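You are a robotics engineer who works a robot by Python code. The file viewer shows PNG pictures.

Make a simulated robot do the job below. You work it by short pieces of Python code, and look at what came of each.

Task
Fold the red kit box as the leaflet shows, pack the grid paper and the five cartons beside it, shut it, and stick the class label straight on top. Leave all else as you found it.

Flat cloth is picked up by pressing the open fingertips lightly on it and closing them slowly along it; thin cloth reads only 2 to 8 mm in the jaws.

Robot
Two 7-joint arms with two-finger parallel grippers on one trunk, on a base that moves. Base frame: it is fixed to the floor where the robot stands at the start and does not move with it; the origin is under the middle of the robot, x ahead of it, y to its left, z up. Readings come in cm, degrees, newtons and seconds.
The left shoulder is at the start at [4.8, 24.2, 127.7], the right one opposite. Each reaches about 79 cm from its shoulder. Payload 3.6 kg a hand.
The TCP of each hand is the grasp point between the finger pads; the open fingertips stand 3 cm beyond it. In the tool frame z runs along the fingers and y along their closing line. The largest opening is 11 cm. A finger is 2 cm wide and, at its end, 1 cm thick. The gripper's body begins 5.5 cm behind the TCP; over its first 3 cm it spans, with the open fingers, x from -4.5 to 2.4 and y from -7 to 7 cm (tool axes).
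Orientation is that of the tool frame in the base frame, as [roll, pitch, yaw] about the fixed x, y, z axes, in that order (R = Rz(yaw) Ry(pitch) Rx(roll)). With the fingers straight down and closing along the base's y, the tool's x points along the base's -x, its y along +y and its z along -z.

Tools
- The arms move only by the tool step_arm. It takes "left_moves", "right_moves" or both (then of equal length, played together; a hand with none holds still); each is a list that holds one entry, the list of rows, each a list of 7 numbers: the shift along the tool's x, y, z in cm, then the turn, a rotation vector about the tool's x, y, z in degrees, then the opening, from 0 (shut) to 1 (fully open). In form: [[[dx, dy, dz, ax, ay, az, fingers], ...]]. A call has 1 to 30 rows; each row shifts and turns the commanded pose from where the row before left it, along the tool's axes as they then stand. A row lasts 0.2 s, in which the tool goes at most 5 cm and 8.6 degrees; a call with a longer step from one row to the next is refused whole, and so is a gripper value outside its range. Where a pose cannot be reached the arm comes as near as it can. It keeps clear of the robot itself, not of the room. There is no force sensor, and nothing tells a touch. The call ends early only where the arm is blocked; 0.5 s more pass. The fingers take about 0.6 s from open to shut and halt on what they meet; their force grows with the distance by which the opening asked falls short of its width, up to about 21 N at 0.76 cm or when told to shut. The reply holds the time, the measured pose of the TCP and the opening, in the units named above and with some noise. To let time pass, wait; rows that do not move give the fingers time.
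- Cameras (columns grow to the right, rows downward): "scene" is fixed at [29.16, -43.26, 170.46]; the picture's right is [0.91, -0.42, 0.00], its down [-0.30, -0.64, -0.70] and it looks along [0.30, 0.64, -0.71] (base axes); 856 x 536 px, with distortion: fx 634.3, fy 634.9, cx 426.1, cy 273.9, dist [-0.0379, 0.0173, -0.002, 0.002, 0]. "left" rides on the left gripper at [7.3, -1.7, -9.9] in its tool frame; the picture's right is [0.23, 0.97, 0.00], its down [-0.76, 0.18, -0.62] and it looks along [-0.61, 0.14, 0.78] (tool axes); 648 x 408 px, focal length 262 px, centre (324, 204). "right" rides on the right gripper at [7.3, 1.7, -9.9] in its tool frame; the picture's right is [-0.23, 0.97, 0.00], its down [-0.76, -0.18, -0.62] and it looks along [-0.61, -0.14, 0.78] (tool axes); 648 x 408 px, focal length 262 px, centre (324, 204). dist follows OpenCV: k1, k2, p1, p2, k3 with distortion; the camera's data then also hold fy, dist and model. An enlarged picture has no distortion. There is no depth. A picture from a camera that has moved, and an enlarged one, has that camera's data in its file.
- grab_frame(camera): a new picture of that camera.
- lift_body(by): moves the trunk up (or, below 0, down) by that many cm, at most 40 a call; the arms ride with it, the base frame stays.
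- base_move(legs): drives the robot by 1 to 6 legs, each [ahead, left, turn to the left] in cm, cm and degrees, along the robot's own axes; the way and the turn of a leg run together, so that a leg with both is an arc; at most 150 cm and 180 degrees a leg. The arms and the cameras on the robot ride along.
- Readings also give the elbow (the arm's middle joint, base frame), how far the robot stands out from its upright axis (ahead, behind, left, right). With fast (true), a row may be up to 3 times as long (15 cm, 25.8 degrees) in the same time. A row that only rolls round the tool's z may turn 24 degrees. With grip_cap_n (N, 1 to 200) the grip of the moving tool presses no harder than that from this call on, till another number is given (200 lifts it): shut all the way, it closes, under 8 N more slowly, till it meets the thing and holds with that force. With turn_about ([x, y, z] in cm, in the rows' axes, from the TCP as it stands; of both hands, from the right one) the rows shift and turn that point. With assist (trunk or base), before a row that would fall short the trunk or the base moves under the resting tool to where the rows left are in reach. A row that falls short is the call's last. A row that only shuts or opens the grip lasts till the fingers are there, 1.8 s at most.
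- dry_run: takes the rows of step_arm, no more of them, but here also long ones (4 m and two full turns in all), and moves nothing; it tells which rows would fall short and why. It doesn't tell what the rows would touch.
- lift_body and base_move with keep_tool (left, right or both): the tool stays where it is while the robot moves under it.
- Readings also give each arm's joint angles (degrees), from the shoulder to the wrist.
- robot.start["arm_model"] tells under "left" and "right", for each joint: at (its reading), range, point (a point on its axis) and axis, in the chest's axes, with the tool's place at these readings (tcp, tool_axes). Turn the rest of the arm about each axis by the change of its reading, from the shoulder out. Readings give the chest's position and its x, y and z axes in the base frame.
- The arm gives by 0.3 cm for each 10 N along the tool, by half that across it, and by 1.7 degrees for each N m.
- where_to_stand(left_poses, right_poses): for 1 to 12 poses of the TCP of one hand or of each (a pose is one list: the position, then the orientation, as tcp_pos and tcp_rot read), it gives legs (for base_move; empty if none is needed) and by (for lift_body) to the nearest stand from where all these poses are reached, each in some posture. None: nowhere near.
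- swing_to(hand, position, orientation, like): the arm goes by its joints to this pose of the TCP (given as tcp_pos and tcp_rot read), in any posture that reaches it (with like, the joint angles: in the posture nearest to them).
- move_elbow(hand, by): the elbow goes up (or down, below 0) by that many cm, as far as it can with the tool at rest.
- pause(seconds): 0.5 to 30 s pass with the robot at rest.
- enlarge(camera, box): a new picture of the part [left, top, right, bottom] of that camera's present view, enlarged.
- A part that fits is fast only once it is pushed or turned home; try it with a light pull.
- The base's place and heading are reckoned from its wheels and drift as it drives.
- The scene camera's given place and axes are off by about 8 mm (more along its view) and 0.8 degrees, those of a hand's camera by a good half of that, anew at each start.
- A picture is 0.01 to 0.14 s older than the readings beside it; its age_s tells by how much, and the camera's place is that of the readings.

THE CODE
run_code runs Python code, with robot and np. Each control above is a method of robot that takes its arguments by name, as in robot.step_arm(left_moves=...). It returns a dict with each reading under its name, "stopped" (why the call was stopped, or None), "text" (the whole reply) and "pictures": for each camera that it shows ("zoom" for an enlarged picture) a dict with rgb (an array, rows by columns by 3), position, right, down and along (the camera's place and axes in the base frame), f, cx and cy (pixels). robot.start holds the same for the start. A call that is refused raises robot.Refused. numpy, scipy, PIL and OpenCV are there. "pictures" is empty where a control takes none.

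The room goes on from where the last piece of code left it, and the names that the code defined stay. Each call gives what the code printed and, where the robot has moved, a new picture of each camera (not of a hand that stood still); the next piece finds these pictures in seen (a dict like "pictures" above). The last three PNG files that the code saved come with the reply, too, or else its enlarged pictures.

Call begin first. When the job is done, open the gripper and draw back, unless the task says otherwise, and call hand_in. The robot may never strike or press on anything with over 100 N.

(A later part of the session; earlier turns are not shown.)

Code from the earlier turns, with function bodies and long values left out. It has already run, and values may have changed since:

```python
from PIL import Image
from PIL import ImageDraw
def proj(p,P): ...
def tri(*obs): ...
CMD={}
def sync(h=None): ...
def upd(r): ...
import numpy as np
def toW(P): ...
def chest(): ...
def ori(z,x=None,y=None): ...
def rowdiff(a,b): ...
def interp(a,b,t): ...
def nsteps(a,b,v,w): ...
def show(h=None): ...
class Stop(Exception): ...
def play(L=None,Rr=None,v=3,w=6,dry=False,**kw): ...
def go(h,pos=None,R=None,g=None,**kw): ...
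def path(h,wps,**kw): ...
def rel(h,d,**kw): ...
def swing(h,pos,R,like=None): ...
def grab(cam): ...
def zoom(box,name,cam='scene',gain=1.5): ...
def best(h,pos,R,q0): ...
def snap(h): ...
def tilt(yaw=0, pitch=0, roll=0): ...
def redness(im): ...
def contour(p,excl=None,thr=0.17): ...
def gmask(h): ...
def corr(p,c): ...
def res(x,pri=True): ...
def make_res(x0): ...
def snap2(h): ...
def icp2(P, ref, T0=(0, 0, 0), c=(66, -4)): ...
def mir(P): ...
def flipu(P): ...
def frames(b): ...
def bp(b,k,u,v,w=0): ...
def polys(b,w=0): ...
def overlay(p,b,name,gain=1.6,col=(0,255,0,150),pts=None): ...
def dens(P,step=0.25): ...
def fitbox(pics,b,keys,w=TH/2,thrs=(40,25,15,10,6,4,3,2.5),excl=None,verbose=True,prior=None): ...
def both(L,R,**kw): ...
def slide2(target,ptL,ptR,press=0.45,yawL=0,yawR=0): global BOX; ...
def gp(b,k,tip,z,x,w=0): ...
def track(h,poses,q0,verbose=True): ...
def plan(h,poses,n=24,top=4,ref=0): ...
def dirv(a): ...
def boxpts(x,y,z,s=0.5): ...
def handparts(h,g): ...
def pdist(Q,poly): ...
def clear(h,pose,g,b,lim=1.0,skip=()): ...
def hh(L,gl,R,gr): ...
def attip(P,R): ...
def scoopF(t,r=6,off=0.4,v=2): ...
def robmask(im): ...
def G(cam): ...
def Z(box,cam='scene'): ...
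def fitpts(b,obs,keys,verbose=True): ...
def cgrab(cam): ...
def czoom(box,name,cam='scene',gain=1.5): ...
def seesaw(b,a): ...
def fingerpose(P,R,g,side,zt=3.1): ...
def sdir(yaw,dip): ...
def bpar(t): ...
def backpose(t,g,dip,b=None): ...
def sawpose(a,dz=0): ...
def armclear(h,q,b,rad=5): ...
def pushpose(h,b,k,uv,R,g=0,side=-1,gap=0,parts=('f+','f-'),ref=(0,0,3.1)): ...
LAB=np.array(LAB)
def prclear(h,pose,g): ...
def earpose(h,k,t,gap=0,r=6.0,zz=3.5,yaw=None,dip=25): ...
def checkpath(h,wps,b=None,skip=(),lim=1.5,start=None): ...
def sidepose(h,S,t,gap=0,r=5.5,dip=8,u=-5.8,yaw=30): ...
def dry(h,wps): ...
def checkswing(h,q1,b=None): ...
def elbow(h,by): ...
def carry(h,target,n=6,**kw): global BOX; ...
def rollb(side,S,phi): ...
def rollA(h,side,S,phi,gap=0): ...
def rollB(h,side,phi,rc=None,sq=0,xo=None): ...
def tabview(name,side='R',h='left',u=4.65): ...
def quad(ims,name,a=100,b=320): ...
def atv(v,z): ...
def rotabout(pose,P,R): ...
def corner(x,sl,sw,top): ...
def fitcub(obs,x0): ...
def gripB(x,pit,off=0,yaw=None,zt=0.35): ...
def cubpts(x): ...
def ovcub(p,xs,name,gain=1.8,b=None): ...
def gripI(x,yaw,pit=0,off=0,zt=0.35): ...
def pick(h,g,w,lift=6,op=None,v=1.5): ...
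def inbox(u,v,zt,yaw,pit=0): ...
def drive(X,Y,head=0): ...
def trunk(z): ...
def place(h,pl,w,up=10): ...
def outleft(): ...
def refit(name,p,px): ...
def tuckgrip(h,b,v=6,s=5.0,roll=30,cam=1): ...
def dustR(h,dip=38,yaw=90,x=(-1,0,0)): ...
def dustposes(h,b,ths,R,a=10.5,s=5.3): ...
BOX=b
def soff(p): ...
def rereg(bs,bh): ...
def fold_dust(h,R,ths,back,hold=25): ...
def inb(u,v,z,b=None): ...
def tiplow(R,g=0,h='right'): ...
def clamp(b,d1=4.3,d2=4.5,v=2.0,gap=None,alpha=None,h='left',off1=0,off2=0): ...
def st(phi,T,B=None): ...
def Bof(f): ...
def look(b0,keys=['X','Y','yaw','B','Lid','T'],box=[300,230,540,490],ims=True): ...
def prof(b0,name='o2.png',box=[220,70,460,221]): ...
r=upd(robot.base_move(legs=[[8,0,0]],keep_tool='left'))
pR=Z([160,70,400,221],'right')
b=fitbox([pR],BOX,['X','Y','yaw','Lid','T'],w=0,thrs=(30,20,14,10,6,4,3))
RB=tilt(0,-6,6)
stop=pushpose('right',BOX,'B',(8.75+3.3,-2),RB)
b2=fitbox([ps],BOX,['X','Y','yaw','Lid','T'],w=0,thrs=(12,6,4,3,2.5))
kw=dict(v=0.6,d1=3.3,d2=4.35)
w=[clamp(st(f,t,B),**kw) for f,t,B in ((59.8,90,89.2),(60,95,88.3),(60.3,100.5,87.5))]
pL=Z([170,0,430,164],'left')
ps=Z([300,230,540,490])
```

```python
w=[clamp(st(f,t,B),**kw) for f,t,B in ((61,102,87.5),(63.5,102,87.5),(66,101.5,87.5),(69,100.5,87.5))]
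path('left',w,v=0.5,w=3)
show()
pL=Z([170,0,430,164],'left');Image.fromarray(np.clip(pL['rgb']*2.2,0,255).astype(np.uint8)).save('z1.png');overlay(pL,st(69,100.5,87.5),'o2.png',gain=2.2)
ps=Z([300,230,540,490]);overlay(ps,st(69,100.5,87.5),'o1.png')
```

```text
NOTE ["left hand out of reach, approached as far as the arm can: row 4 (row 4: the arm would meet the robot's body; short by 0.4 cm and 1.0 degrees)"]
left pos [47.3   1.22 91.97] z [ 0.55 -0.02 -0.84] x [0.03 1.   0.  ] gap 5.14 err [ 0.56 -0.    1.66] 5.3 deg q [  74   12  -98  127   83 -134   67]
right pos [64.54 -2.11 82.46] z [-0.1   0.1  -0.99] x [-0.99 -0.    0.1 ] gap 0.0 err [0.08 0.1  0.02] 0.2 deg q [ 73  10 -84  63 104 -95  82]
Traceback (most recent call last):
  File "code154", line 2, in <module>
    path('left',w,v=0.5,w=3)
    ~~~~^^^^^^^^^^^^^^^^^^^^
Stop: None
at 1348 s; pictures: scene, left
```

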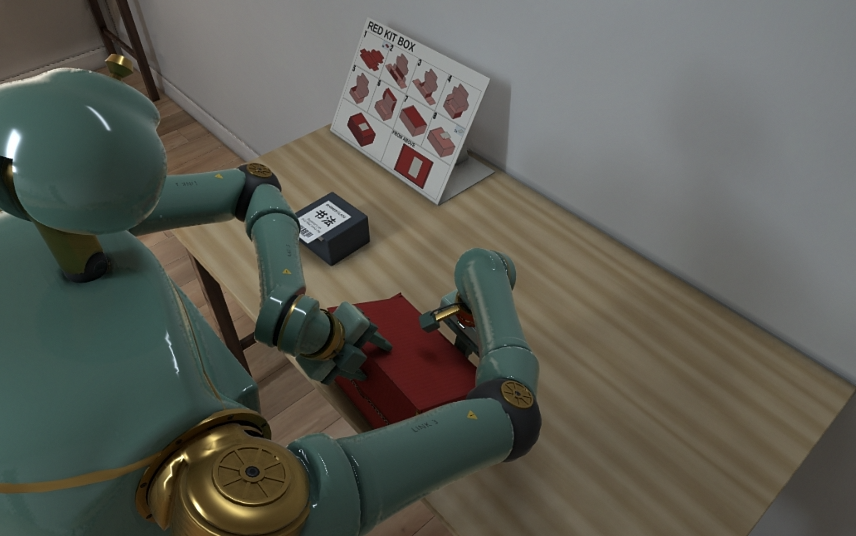

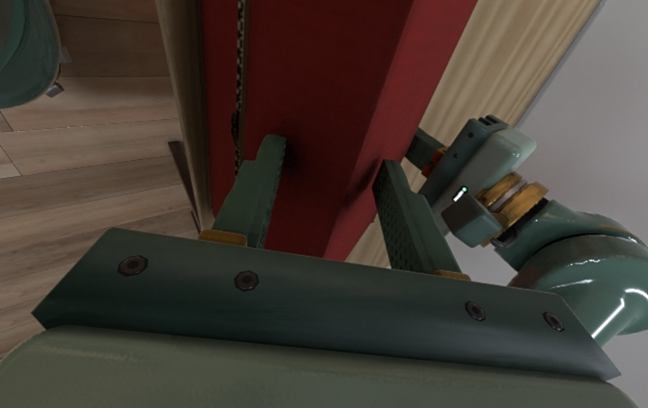

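```python
sync()
def clampa(b,alpha,d2=4.35,v=0.6,extra=0):
    phi=b['B']+b['Lid']-90;aC=180-b['T'];a1=90-phi+alpha;a2=180-aC-a1
    d1=d2*np.sin(np.radians(a2))/np.sin(np.radians(a1))
    return clamp(b,d1=d1,d2=d2,v=v)
w=[clampa(st(f,t,B),a) for f,t,B,a in ((64,102,87.5,30.5),(66,101.5,87.5,28),(69,100.5,87.5,25))]
for c in w: print(np.round(c[0],2),np.round(c[1][:,2],2),round(c[2]*11,2))
dry('left',w)
path('left',w,v=0.5,w=3)
show()
pL=Z([170,0,430,164],'left');Image.fromarray(np.clip(pL['rgb']*2.2,0,255).astype(np.uint8)).save('z1.png');overlay(pL,st(69,100.5,87.5),'o2.png',gain=2.2)
ps=Z([300,230,540,490]);overlay(ps,st(69,100.5,87.5),'o1.png')
```

```text
[47.7   1.2  91.73] [ 0.51 -0.01 -0.86] 5.23
[47.86  1.19 91.2 ] [ 0.47 -0.01 -0.88] 5.53
[48.11  1.19 90.4 ] [ 0.42 -0.01 -0.91] 6.07
every row is in reach
left pos [48.37  1.29 90.49] z [ 0.43 -0.02 -0.9 ] x [ 0.03  1.   -0.01] gap 6.2 err [0.26 0.11 0.09] 0.7 deg q [  72   14  -94  123   84 -126   57]
right pos [64.54 -2.11 82.46] z [-0.1   0.1  -0.99] x [-0.99 -0.    0.1 ] gap 0.0 err [0. 0. 0.] 0.0 deg q [ 73  10 -84  63 104 -95  82]
at 1349 s; pictures: scene, left, z1.png, o2.png, o1.png
```

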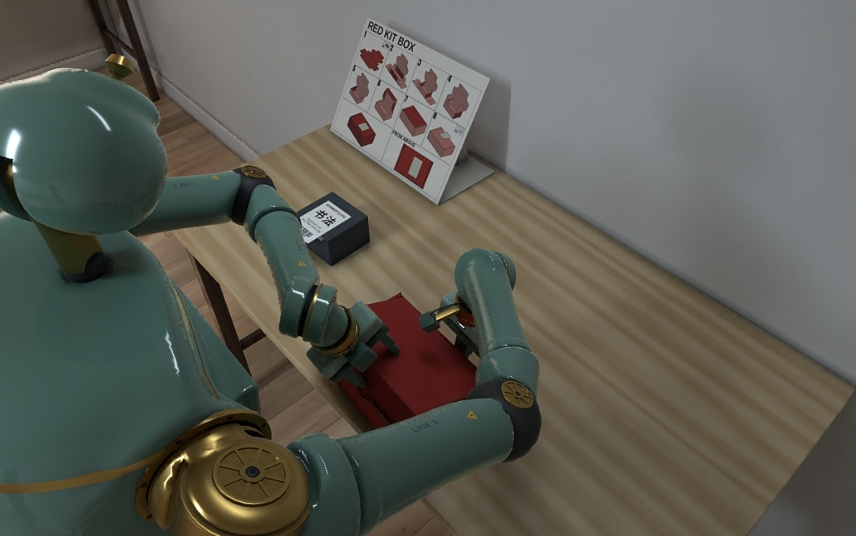

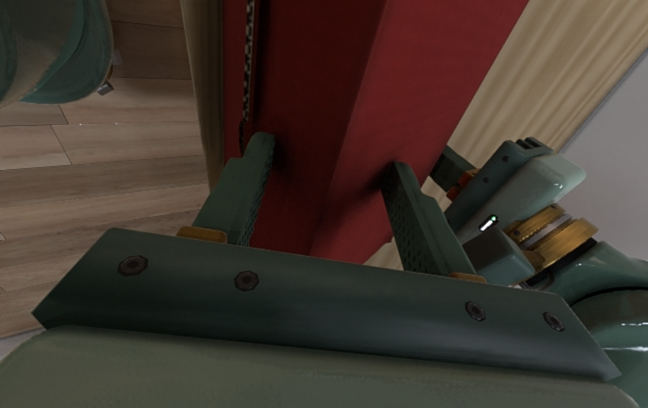

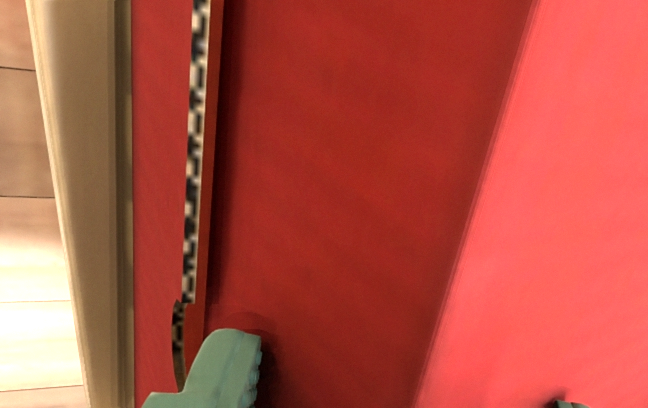

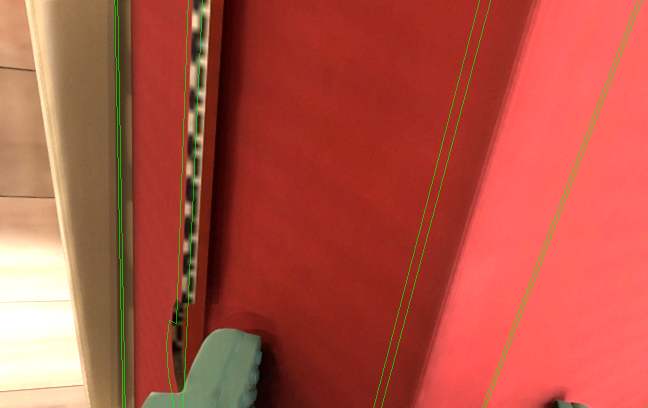

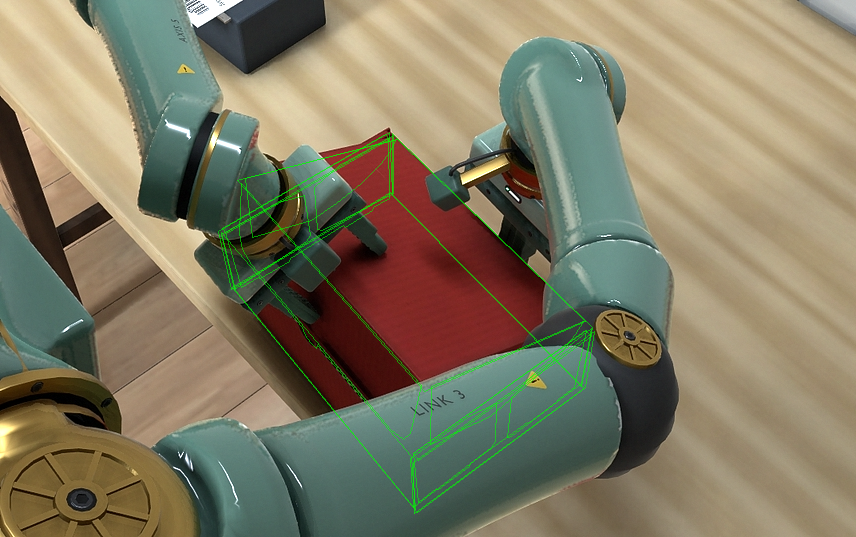

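```python
w=[clamp(st(f,t,88),d1=d,v=0.6,gap=g,alpha=a) for f,t,d,g,a in ((70,100,5.2,7.2,22),(73,98,5.0,8.3,17),(77,96,4.7,8.8,12),(82,93,4.4,9,8),(86,90,4.2,9,5),(89.5,88,4.0,9,4))]
for c in w: print(np.round(c[0],2),round(hh(c[:2],c[2],CMD['right'],0),1),clear('left',c[:2],c[2],st(90,88,88),1.0,skip=('Lid','T','DL','DR')))
dry('left',w)
path('left',w,v=0.5,w=3)
show()
ps=Z([300,230,540,490]);overlay(ps,st(89.5,88,88),'o1.png')
```

```text
[47.79  1.2  90.12] 2.8 {}
[47.02  1.22 89.81] 3.1 {}
[46.43  1.24 89.43] 3.5 {}
[45.99  1.25 88.74] 3.8 {}
[45.83  1.25 88.13] 3.6 {}
[45.64  1.26 87.43] 3.6 {}
every row is in reach
left pos [45.89  1.26 87.29] z [ 0.08 -0.01 -1.  ] x [ 0.02  1.   -0.  ] gap 9.03 err [ 0.25 -0.   -0.14] 0.7 deg q [  68   14  -88  115   97 -119   45]
right pos [64.54 -2.1  82.44] z [-0.11  0.1  -0.99] x [-0.99 -0.    0.11] gap 0.0 err [-0.01  0.01 -0.02] 0.1 deg q [ 73  10 -84  63 105 -95  82]
at 1352 s; pictures: scene, left, o1.png
```

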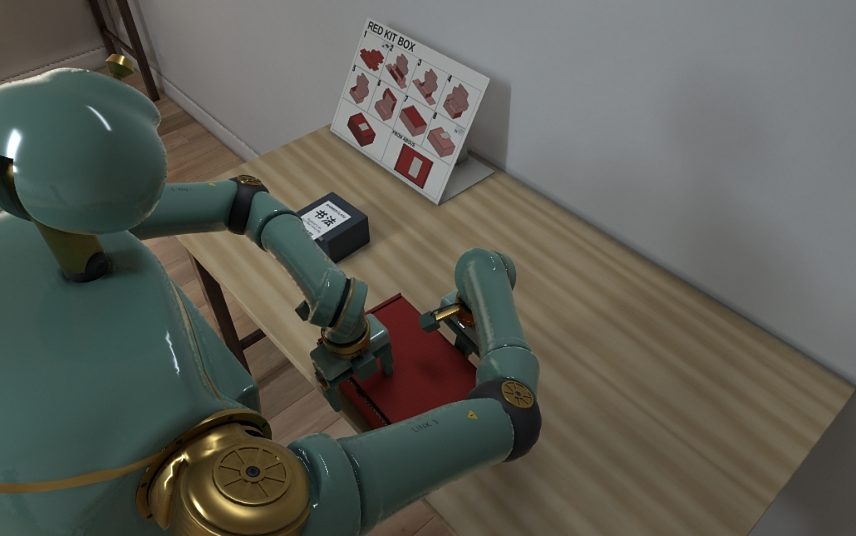

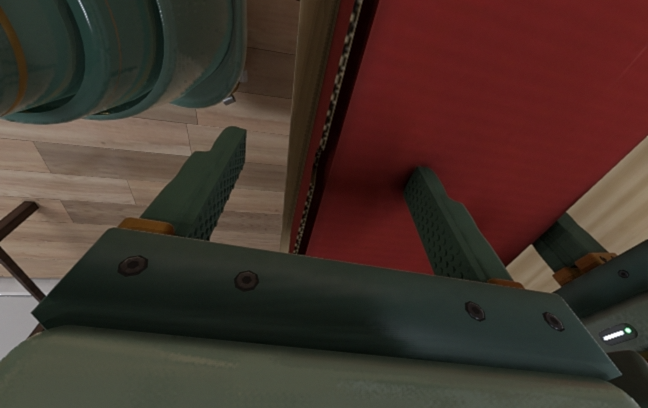

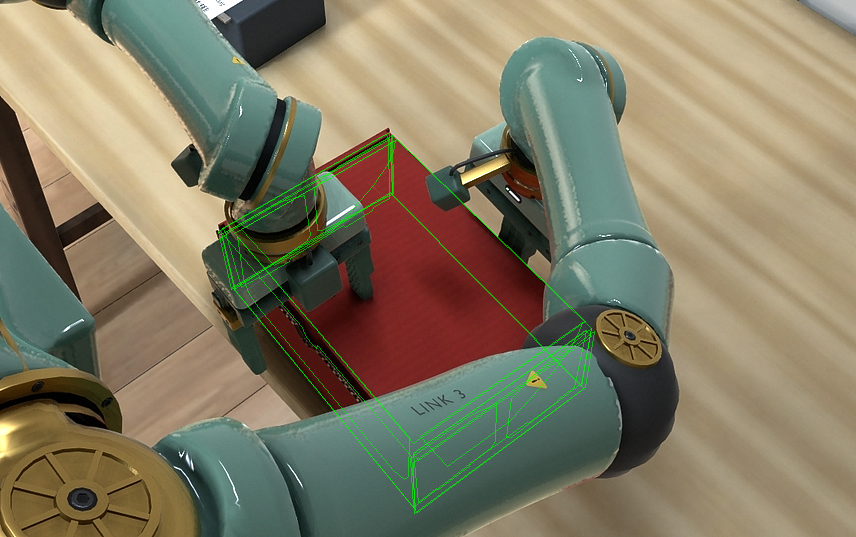

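```python
w=[(stop[0]+[1.5,0,1],RB,0),(stop[0]+[2.5,-5,8],RB,0),((64,-24,93),RB,0.3),((56,-31,92),tilt(45,20),0.8),((50,-32,89),tilt(86,50),1)]
checkpath('right',w,b=st(90,88,88));path('right',w)
rel('left',[0,0,-0.2],v=0.3)
robot.pause(seconds=30);robot.pause(seconds=10)
upd(robot.pause(seconds=0.5));show()
b=prof(st(90,88,88),box=[200,40,460,204])
ps=Z([300,270,520,490]);b2=fitbox([ps],st(90,88,88),['X','Y','yaw'],w=0,thrs=(12,6,4,3,2.5));Image.fromarray(np.clip(ps['rgb']*2.0,0,255).astype(np.uint8)).save('z1.png')
```

```text
right clear {'f+:B': 1.4, 'f-:B': 1.4} ik 0.0 [ 42  83 -64 104 151 -61 -80]
left pos [45.91  1.4  87.23] z [ 0.08 -0.01 -1.  ] x [ 0.02  1.   -0.  ] gap 9.01 err [0.27 0.14 0.  ] 0.6 deg q [  68   14  -88  114   97 -119   45]
right pos [ 49.82 -31.97  88.95] z [ 0.06  0.76 -0.64] x [-0.05 -0.64 -0.77] gap 10.78 err [-0.18  0.03 -0.05] 0.4 deg q [ 41  84 -64 104 152 -60 -81]
{'X': 54.37, 'yaw': -1.81, 'B': 90.98, 'Lid': 90.13, 'T': 88.0} res 0.67 used [0.96]
phi 91.1 T 88.0 tip [45.43 -8.32 76.38] wall [45.32 -8.32 84.48] r tip 19.06 r wall 17.38
{'X': 54.45, 'Y': 0.64, 'yaw': -1.76} res 0.30 used [0.71]
at 1399 s; pictures: scene, right, o2.png, z1.png
```

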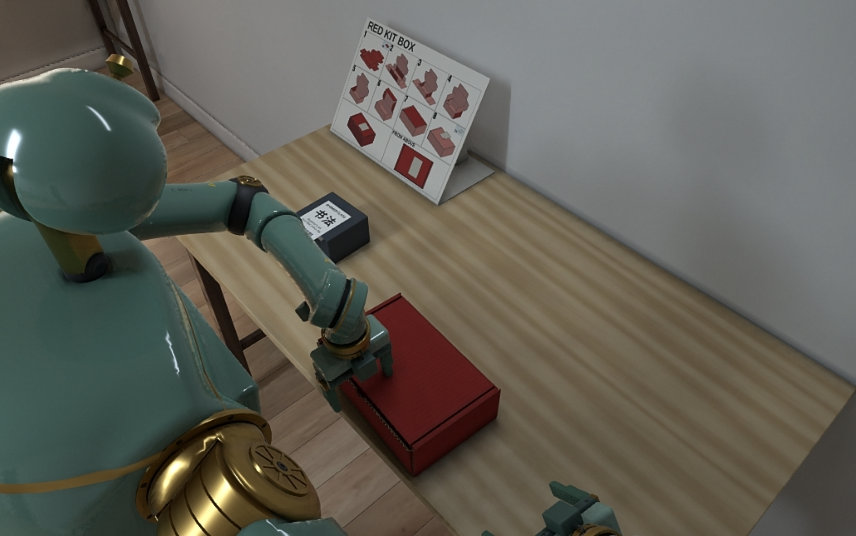

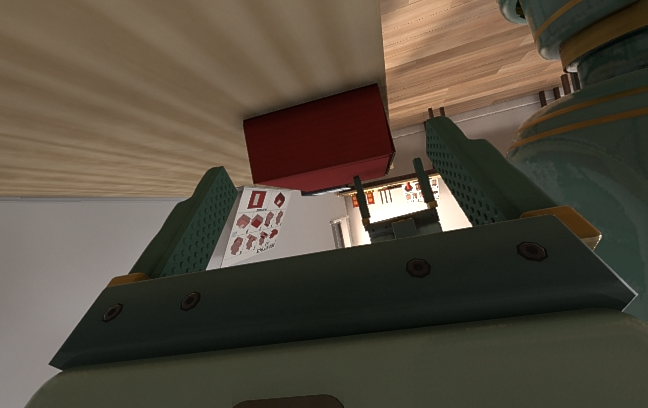

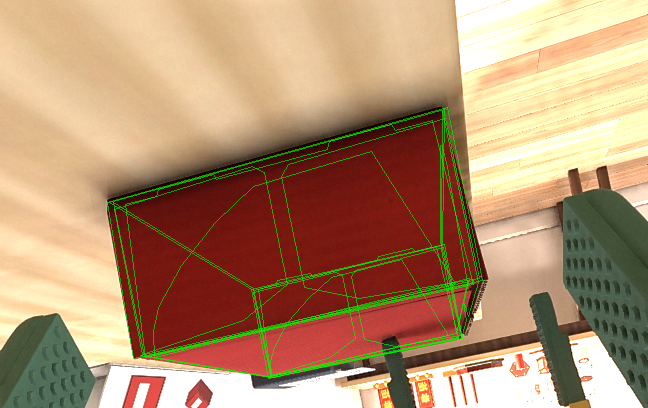

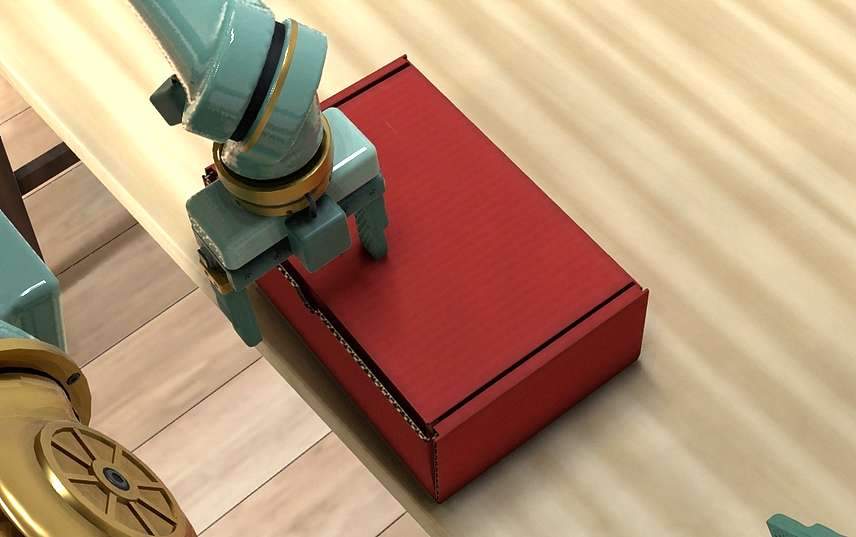

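```python
BOX.update(X=54.42,Y=0.55,yaw=-1.75,B=89,Lid=91,T=88)
rel('left',[0,0,1.5],v=0.25)
rel('left',[1,0,7])
go('left',(50,24,98),tilt(-70,20),1)
p0=Z([200,40,460,204],'right');Image.fromarray(np.clip(p0['rgb']*2.2,0,255).astype(np.uint8)).save('z0.png')
robot.pause(seconds=20)
p1=Z([200,40,460,204],'right');Image.fromarray(np.clip(p1['rgb']*2.2,0,255).astype(np.uint8)).save('z1.png')
ps=Z([300,270,520,490]);Image.fromarray(np.clip(ps['rgb']*2.0,0,255).astype(np.uint8)).save('z2.png')
```

```text
at 1425 s; pictures: scene, left, z0.png, z1.png, z2.png
```

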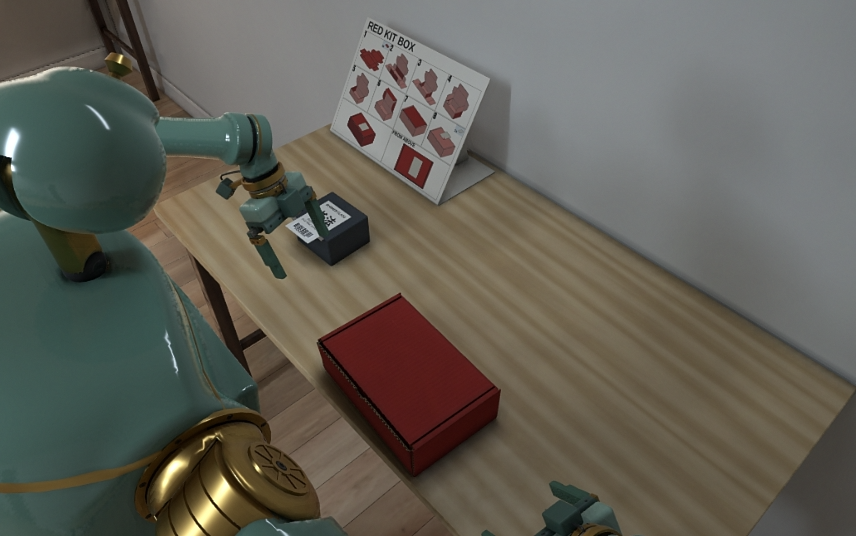

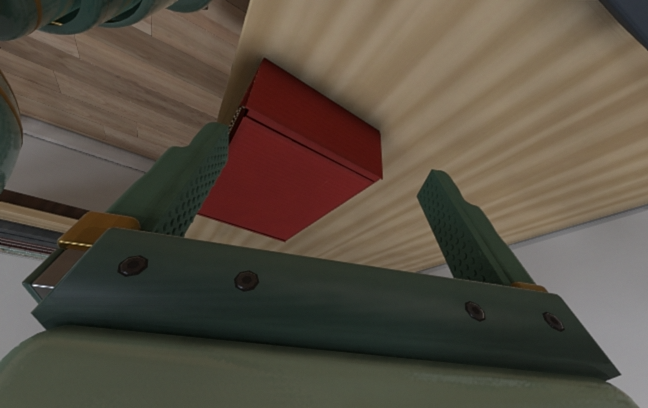

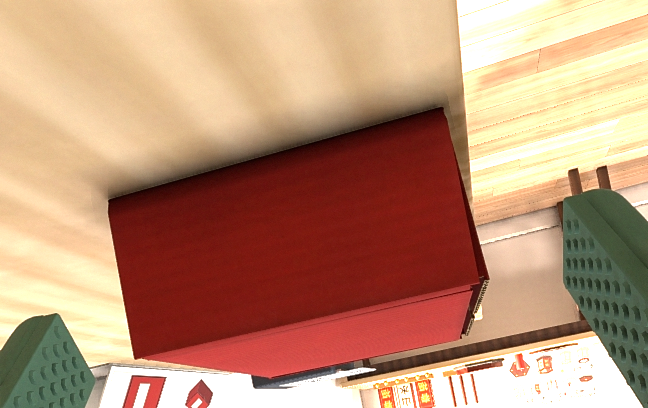

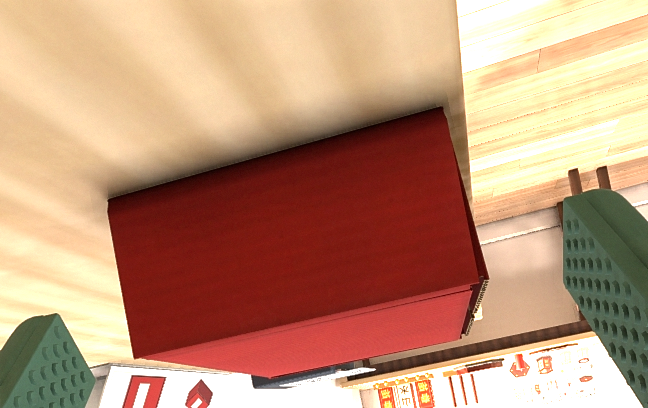

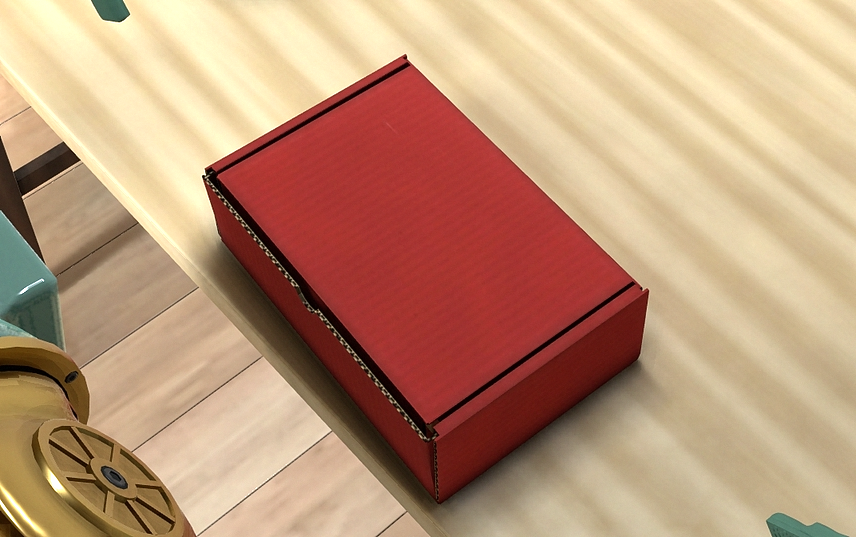

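```python
drive(0,8,0)
w=[((50,38,100),tilt(0,15),1)]
checkpath('left',w);path('left',w)
show()
pL=G('left')
uv=proj(pL,np.array(LAB));print(uv)
c=uv.mean(0);pz=czoom([c[0]-110,c[1]-70,c[0]+110,c[1]+68],'z1.png','left',1.2)
pz=czoom([275,180,385,270],'z2.png','scene',1.3)
```

```text
base [-0.26  7.73] 0.2
left clear {} ik 0.0 [  74   59  -63  111  105 -110   83]
left pos [49.97 37.98 99.94] z [ 0.25 -0.   -0.97] x [-0.97  0.   -0.25] gap 10.78 err [-0.03 -0.02 -0.06] 0.4 deg q [  74   59  -63  111  105 -110   83]
right pos [ 37.17 -25.53  88.82] z [ 0.08  0.76 -0.64] x [-0.07 -0.64 -0.77] gap 10.78 err [0.02 0.02 0.01] 0.0 deg q [ 41  83 -64 104 152 -60 -81]
[[293.65 122.68]
 [362.4  134.84]
 [340.42 196.86]
 [288.2  188.9 ]]
at 1430 s; pictures: scene, right, left, z1.png, z2.png
```

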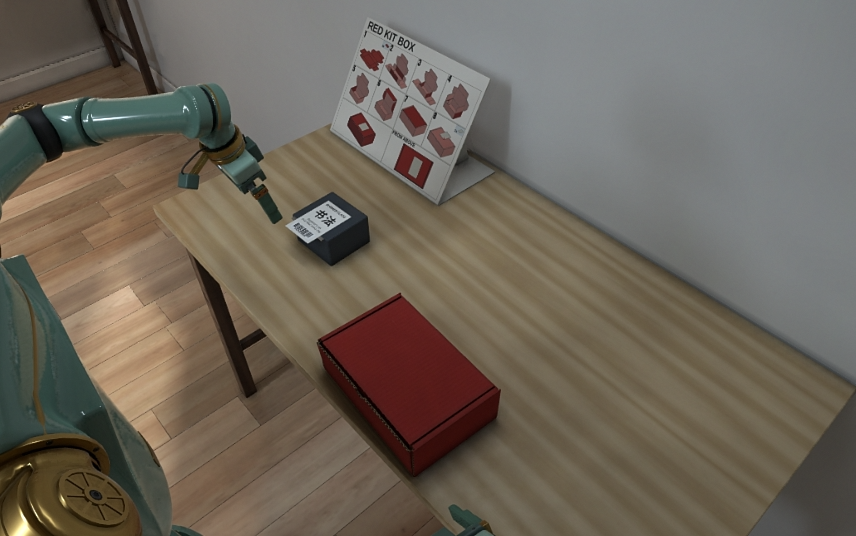

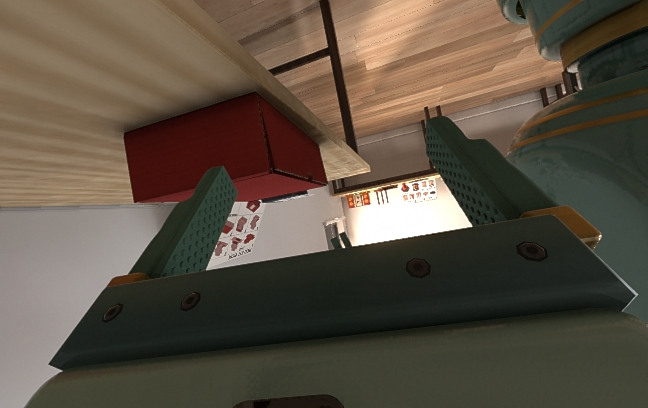

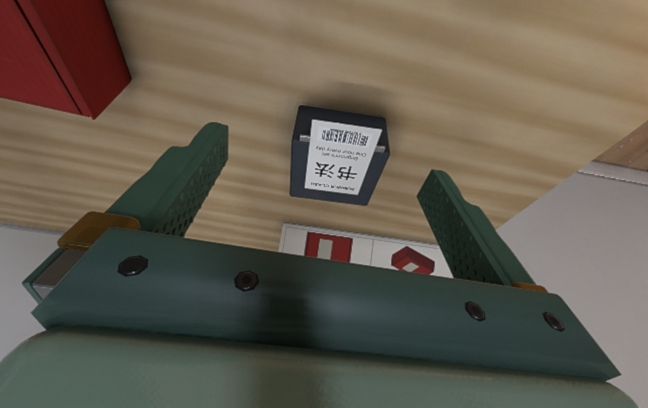

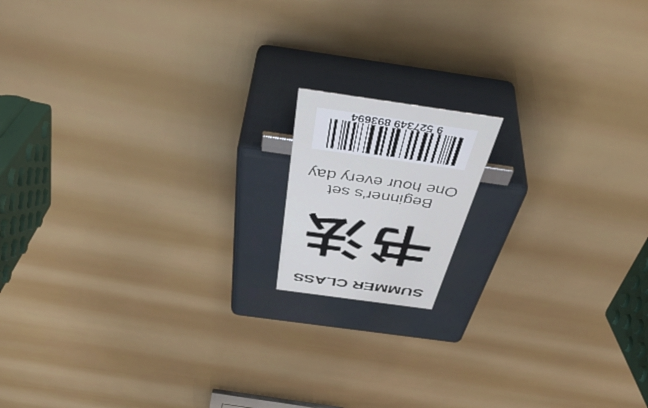

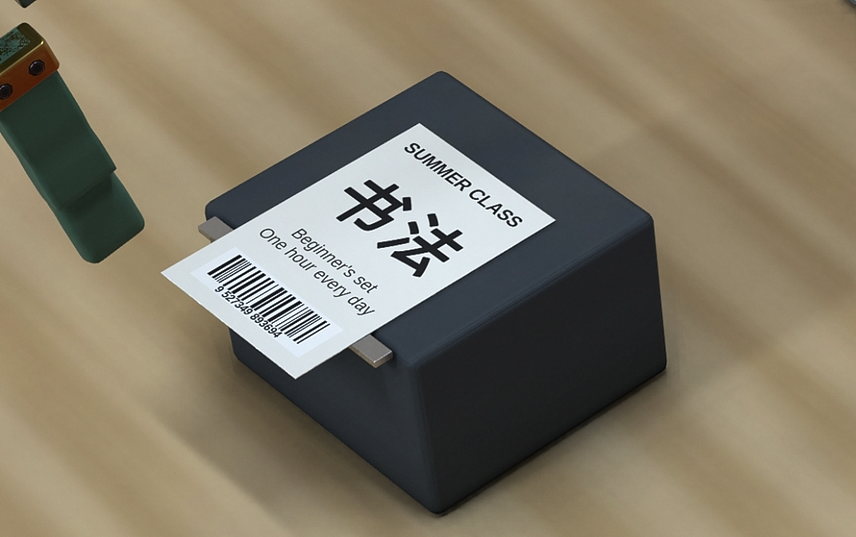

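```python
import cv2
from scipy import ndimage as ndi
go('right',(34,-28,98),tilt(30,20),0.6)
def labquad(p,guess,thr=None):
    im=p['rgb'].astype(float);g=im.min(2);uv=proj(p,guess)
    if thr is None:
        m0=np.zeros(g.shape,np.uint8);cv2.fillPoly(m0,[np.round(uv).astype(np.int32)],1);thr=np.percentile(g[m0>0],75)*0.72
    m=ndi.binary_fill_holes((ndi.gaussian_filter(g,0.7)>thr));L,n=ndi.label(m);c=uv.mean(0).astype(int)
    m=L==L[c[1],c[0]];C=max(cv2.findContours(m.astype(np.uint8),cv2.RETR_EXTERNAL,cv2.CHAIN_APPROX_NONE)[0],key=len)[:,0].astype(float)
    for e in np.linspace(0.01,0.1,10):
        A=cv2.approxPolyDP(cv2.convexHull(C.astype(np.float32)),e*len(C),True)[:,0]
        if len(A)==4: break
    lines=[]
    for i in range(4):
        a,b=A[i],A[(i+1)%4];d=(b-a)/np.linalg.norm(b-a);t=(C-a)@d/np.linalg.norm(b-a);n=np.array([-d[1],d[0]]);s=(np.abs((C-a)@n)<4)&(t>.08)&(t<.92)
        mu=C[s].mean(0);d=np.linalg.svd(C[s]-mu)[2][0];n=np.array([-d[1],d[0]]);n*=np.sign(n@(mu-A.mean(0)));lines.append((n,n@mu+0.4))
    Q=np.array([np.linalg.solve([lines[i-1][0],lines[i][0]],[lines[i-1][1],lines[i][1]]) for i in range(4)])+0.5
    u0=uv-uv.mean(0)+Q.mean(0)
    return Q[[np.linalg.norm(Q-u,axis=1).argmin() for u in u0]]
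def labview(guess,cam='left',name=None,m=1.35):
    p=G(cam);uv=proj(p,guess);c=(uv.max(0)+uv.min(0))/2;s=(uv.max(0)-uv.min(0))*m/2+8;w=max(s[0],s[1]*1.59)
    H,W_=p['rgb'].shape[:2]
    pz=czoom([float(max(0,c[0]-w)),float(max(0,c[1]-w/1.59)),float(min(W_,c[0]+w)),float(min(H,c[1]+w/1.59))],None,cam);Q=labquad(pz,guess)
    if name:
        I=Image.fromarray(pz['rgb']);D=ImageDraw.Draw(I);D.line([tuple(x-.5) for x in np.vstack([Q,Q[:1]])],fill=(0,255,0));I.save(name)
    return pz,Q
LG=np.array(LAB,float)+[0,1.7,0]
V=[labview(LG,name='z0.png')]
for i,(pos,R) in enumerate([((64,50,94),tilt(-75,22)),((55,41,90.5),tilt(0,40))]):
    w=[(np.array(pos)+[0,0,4],R,1),(pos,R,1)];checkpath('left',w);path('left',w);robot.pause(seconds=0.5)
    V.append(labview(LG,name='z%d.png'%(i+1)))
for j in range(4): print(tri(*[(p,Q[j]) for p,Q in V]))
```

```text
left clear {} ik 0.8 [  85   28  -48   11  108 -104  -63]
Traceback (most recent call last):
  File "code160", line 30, in <module>
    w=[(np.array(pos)+[0,0,4],R,1),(pos,R,1)];checkpath('left',w);path('left',w);robot.pause(seconds=0.5)
                                                                  ~~~~^^^^^^^^^^
Stop: precheck left row 12/15 e=0.5 q=[  89.   28.  -48.   11.  109. -110.  -59.] pos=[64. 50. 98.]
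at 1432 s; pictures: scene, right, z0.png
```

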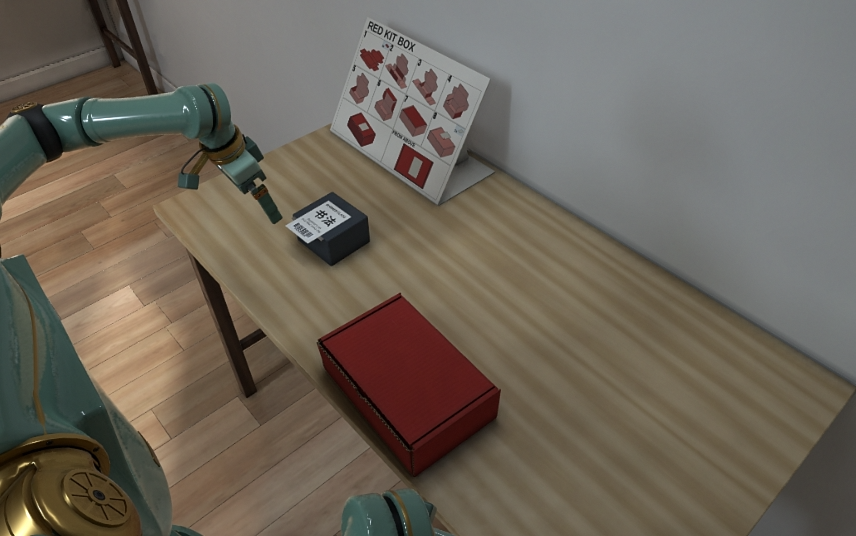

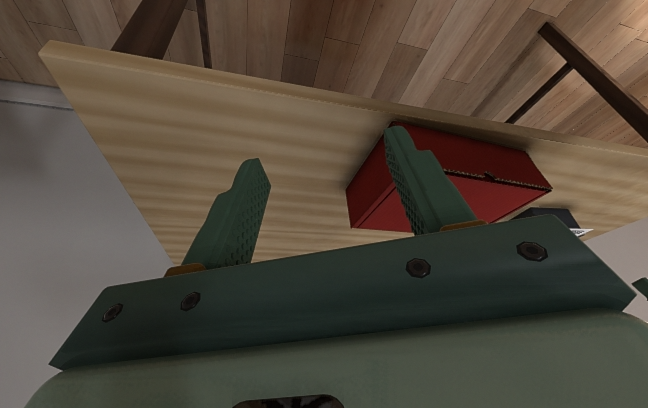

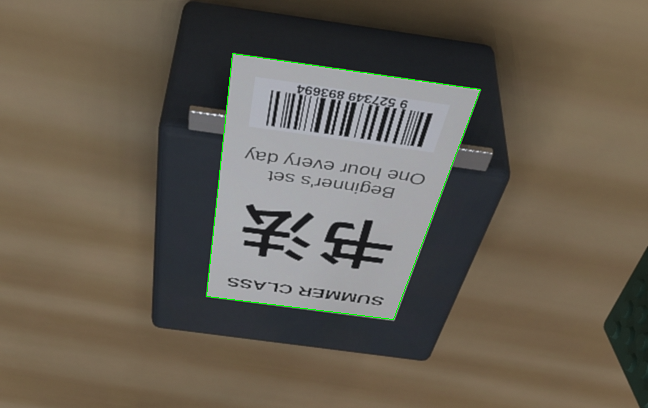

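```python
r=upd(robot.lift_body(by=-9,keep_tool='both'));sync();print(r['stopped'],chest()[0]);show()
V=[labview(LG,name='z0.png')]
for i,(pos,R) in enumerate([((60,49,94),tilt(-60,25)),((55,41,90.5),tilt(0,40))]):
    w=[(np.array(pos)+[0,0,4],R,1),(pos,R,1)];checkpath('left',w);path('left',w);robot.pause(seconds=0.5)
    V.append(labview(LG,name='z%d.png'%(i+1)))
for j in range(4): print(tri(*[(p,Q[j]) for p,Q in V]))
```

```text
None [  8.01   7.73 111.37]
left pos [50.23 37.93 99.89] z [ 0.26 -0.   -0.97] x [-0.97  0.   -0.26] gap 10.78 err [0. 0. 0.] 0.0 deg q [  92   62  -62  116  124 -123   94]
right pos [ 34.09 -27.95  98.07] z [ 0.29  0.17 -0.94] x [-0.82 -0.47 -0.34] gap 6.59 err [0. 0. 0.] 0.0 deg q [ 51 118 -38 144 122 -65  23]
left clear {} ik 0.0 [  73   54  -38   72  122 -114  -13]
left clear {} ik 0.0 [ 52  65 -41 121  70 -86  73]
code160:16: RuntimeWarning: Mean of empty slice.
  mu=C[s].mean(0);d=np.linalg.svd(C[s]-mu)[2][0];n=np.array([-d[1],d[0]]);n*=np.sign(n@(mu-A.mean(0)));lines.append((n,n@mu+0.4))
numpy/_core/_methods.py:136: RuntimeWarning: invalid value encountered in divide
  ret = um.true_divide(
(array([nan, nan, nan]), [nan, nan, nan])
(array([nan, nan, nan]), [nan, nan, nan])
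(array([nan, nan, nan]), [nan, nan, nan])
(array([nan, nan, nan]), [nan, nan, nan])
at 1442 s; pictures: scene, left, z0.png, z1.png, z2.png
```

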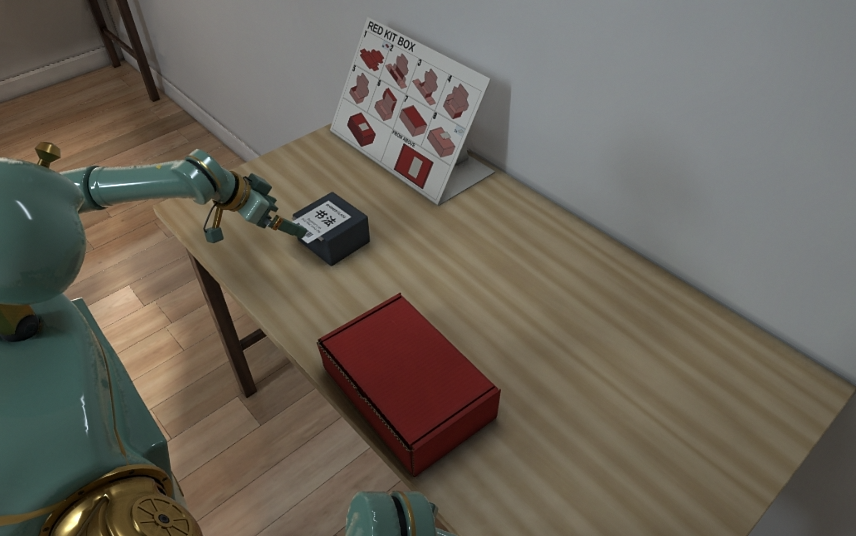

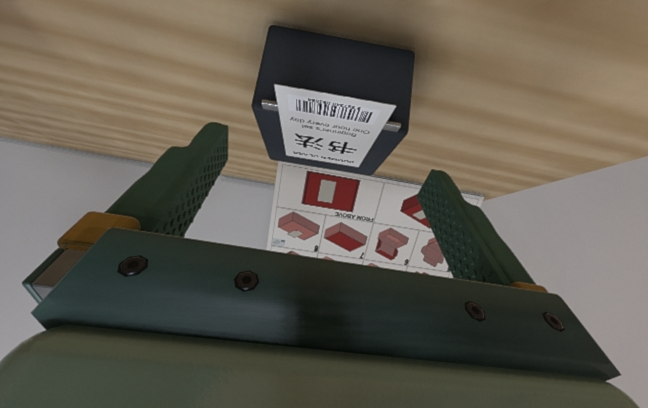

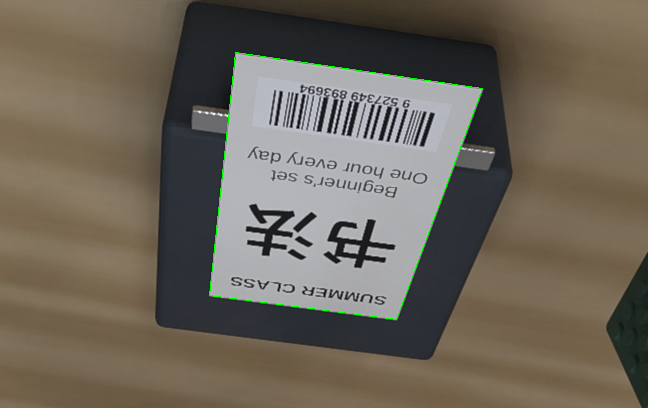

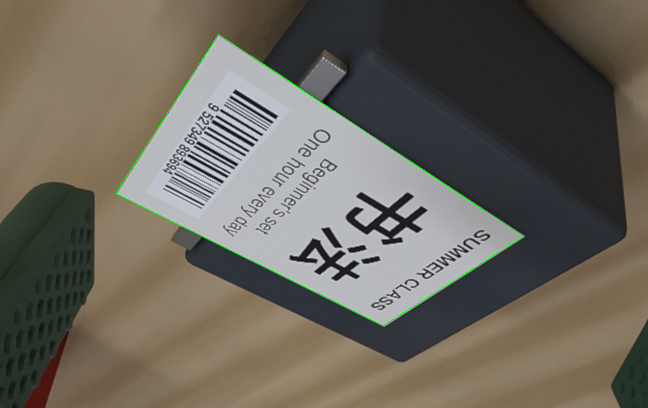

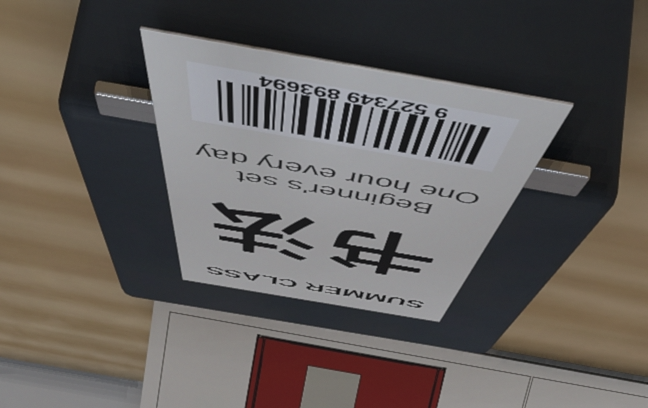

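```python
V[2]=(V[2][0],np.array([(140.5,28.5),(573,103),(440,322.5),(183,279)]))
T4=[tri(*[(p,Q[j]) for p,Q in V]) for j in range(4)]
for t in T4: print(t)
LG=np.array([t[0] for t in T4]);print([np.linalg.norm(LG[i]-LG[(i+1)%4]).round(2) for i in range(4)])
print('bar',tri((V[1][0],(346,68)),(V[2][0],(590,170))))
w=[((62,42,98),tilt(0,40),1),((70,42,97),tilt(0,40),1)];checkpath('left',w);path('left',w);robot.pause(seconds=0.5)
pL=G('left');Image.fromarray(pL['rgb']).save('z0.png')
```

```text
(array([57.94, 37.14, 83.36]), [0.03, 0.13, 0.12])
(array([57.24, 44.86, 83.32]), [0.03, 0.11, 0.12])
(array([68.79, 45.93, 83.42]), [0.05, 0.11, 0.09])
(array([69.55, 38.22, 83.37]), [0.05, 0.13, 0.08])
[np.float64(7.75), np.float64(11.6), np.float64(7.75), np.float64(11.66)]
bar (array([60.24, 46.4 , 82.88]), [0.32, 0.32])
left clear {} ik 0.0 [ 75  42 -42  83  74 -92  52]
at 1444 s; pictures: scene, left, z0.png
```

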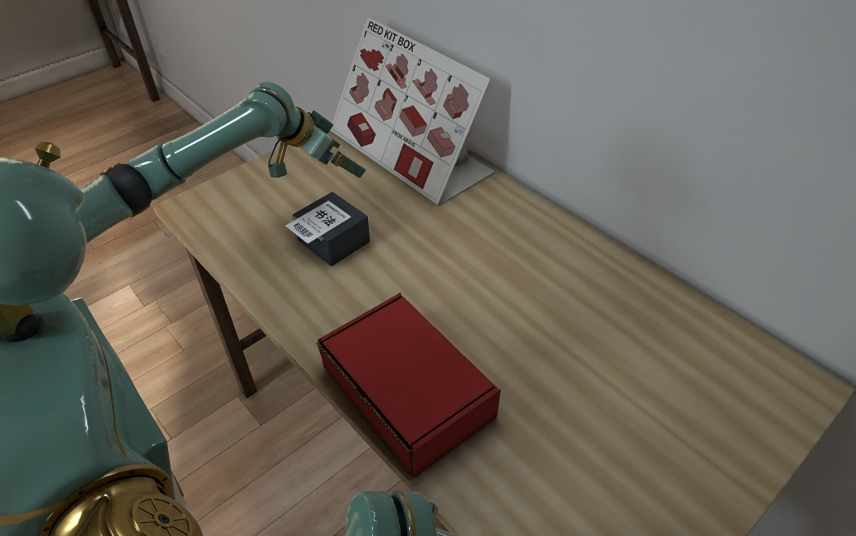

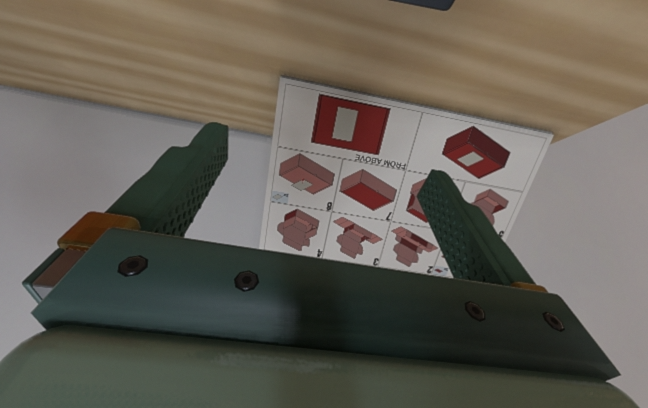

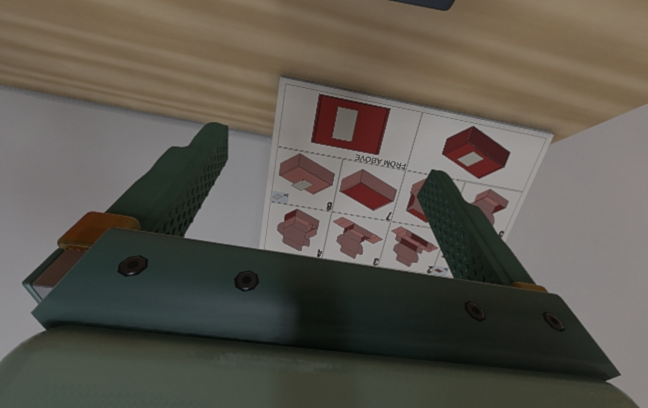

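```python
pz=czoom([295,85,410,158],None,'left');pzA=pz
Image.fromarray(np.clip(pz['rgb'][::-1,::-1]*1.5,0,255).astype(np.uint8)).resize((1296,816),Image.LANCZOS).save('z0.png')
pz=czoom([265,140,405,228],None,'left');Image.fromarray(np.clip(pz['rgb'][::-1,::-1]*1.5,0,255).astype(np.uint8)).save('z1.png')
pz=czoom([420,115,535,188],None,'left');Image.fromarray(np.clip(pz['rgb'][::-1,::-1]*1.5,0,255).astype(np.uint8)).save('z2.png')
print(pzA['rgb'].shape)
```

```text
(408, 648, 3)
at 1444 s; pictures: z0.png, z1.png, z2.png
```

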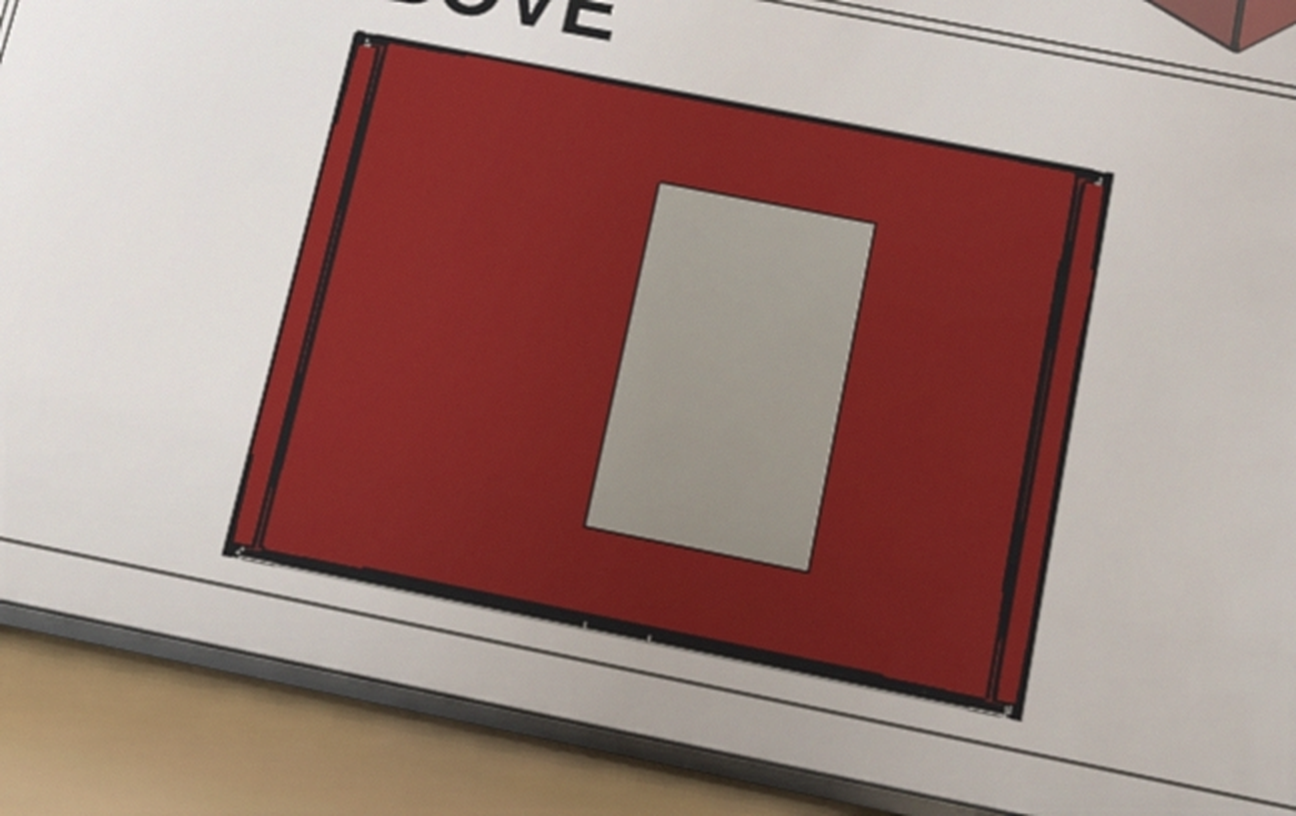

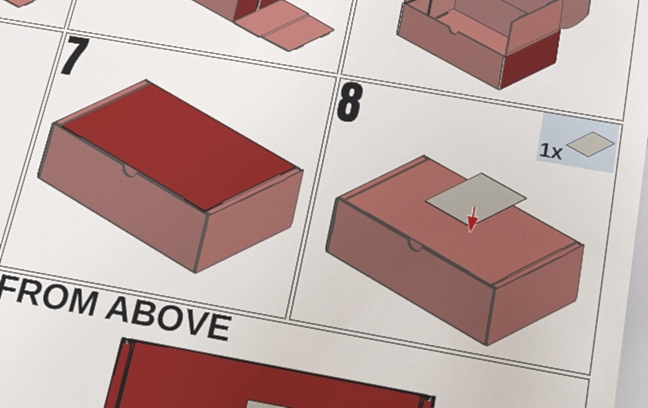

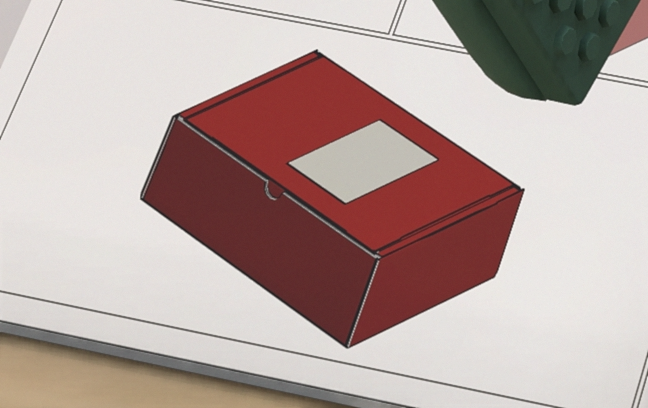

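```python
Hm=cv2.getPerspectiveTransform(np.float32([(355,32),(1113,174),(1021,719),(223,554)]),np.float32([(8.95,13.58),(8.95,-13.58),(-8.95,-13.58),(-8.95,13.58)]))
Q=cv2.perspectiveTransform(np.float32([[(660,182),(876,224),(808,572),(584,526)]]),Hm)[0];print(Q,Q.mean(0))
d=(LG[2]+LG[3]-LG[0]-LG[1]);lyaw=np.degrees(np.arctan2(d[1],d[0]));fe=(LG[0]+LG[1])/2;print(lyaw,fe)
def pinchR(yaw,dip,side=1): return ori(sdir(yaw,dip),x=side*dirv(yaw+90))
for side in (1,-1):
    R=pinchR(lyaw,0,side);P=attip(fe+dirv(lyaw)*2.0,R)[0]
    print(side,P);plan('left',[(P-dirv(lyaw)*6+[0,0,2],R),(P-dirv(lyaw)*4,R),(P,R),(P+[-2,0,6],R)],top=3)
    print(clear('left',(P,R),0.3,BOX,3))
```

```text
[[ 5.81  1.78]
 [ 5.78 -5.86]
 [-5.8  -5.84]
 [-5.79  1.83]] [-0.   -2.02]
5.301338867650513 [57.59 41.   83.34]
Traceback (most recent call last):
  File "code164", line 6, in <module>
    R=pinchR(lyaw,0,side);P=attip(fe+dirv(lyaw)*2.0,R)[0]
                                     ~~~~~~~~~~^~~~
TypeError: can't multiply sequence by non-int of type 'float'
at 1444 s; pictures: none, as the robot has not moved
```

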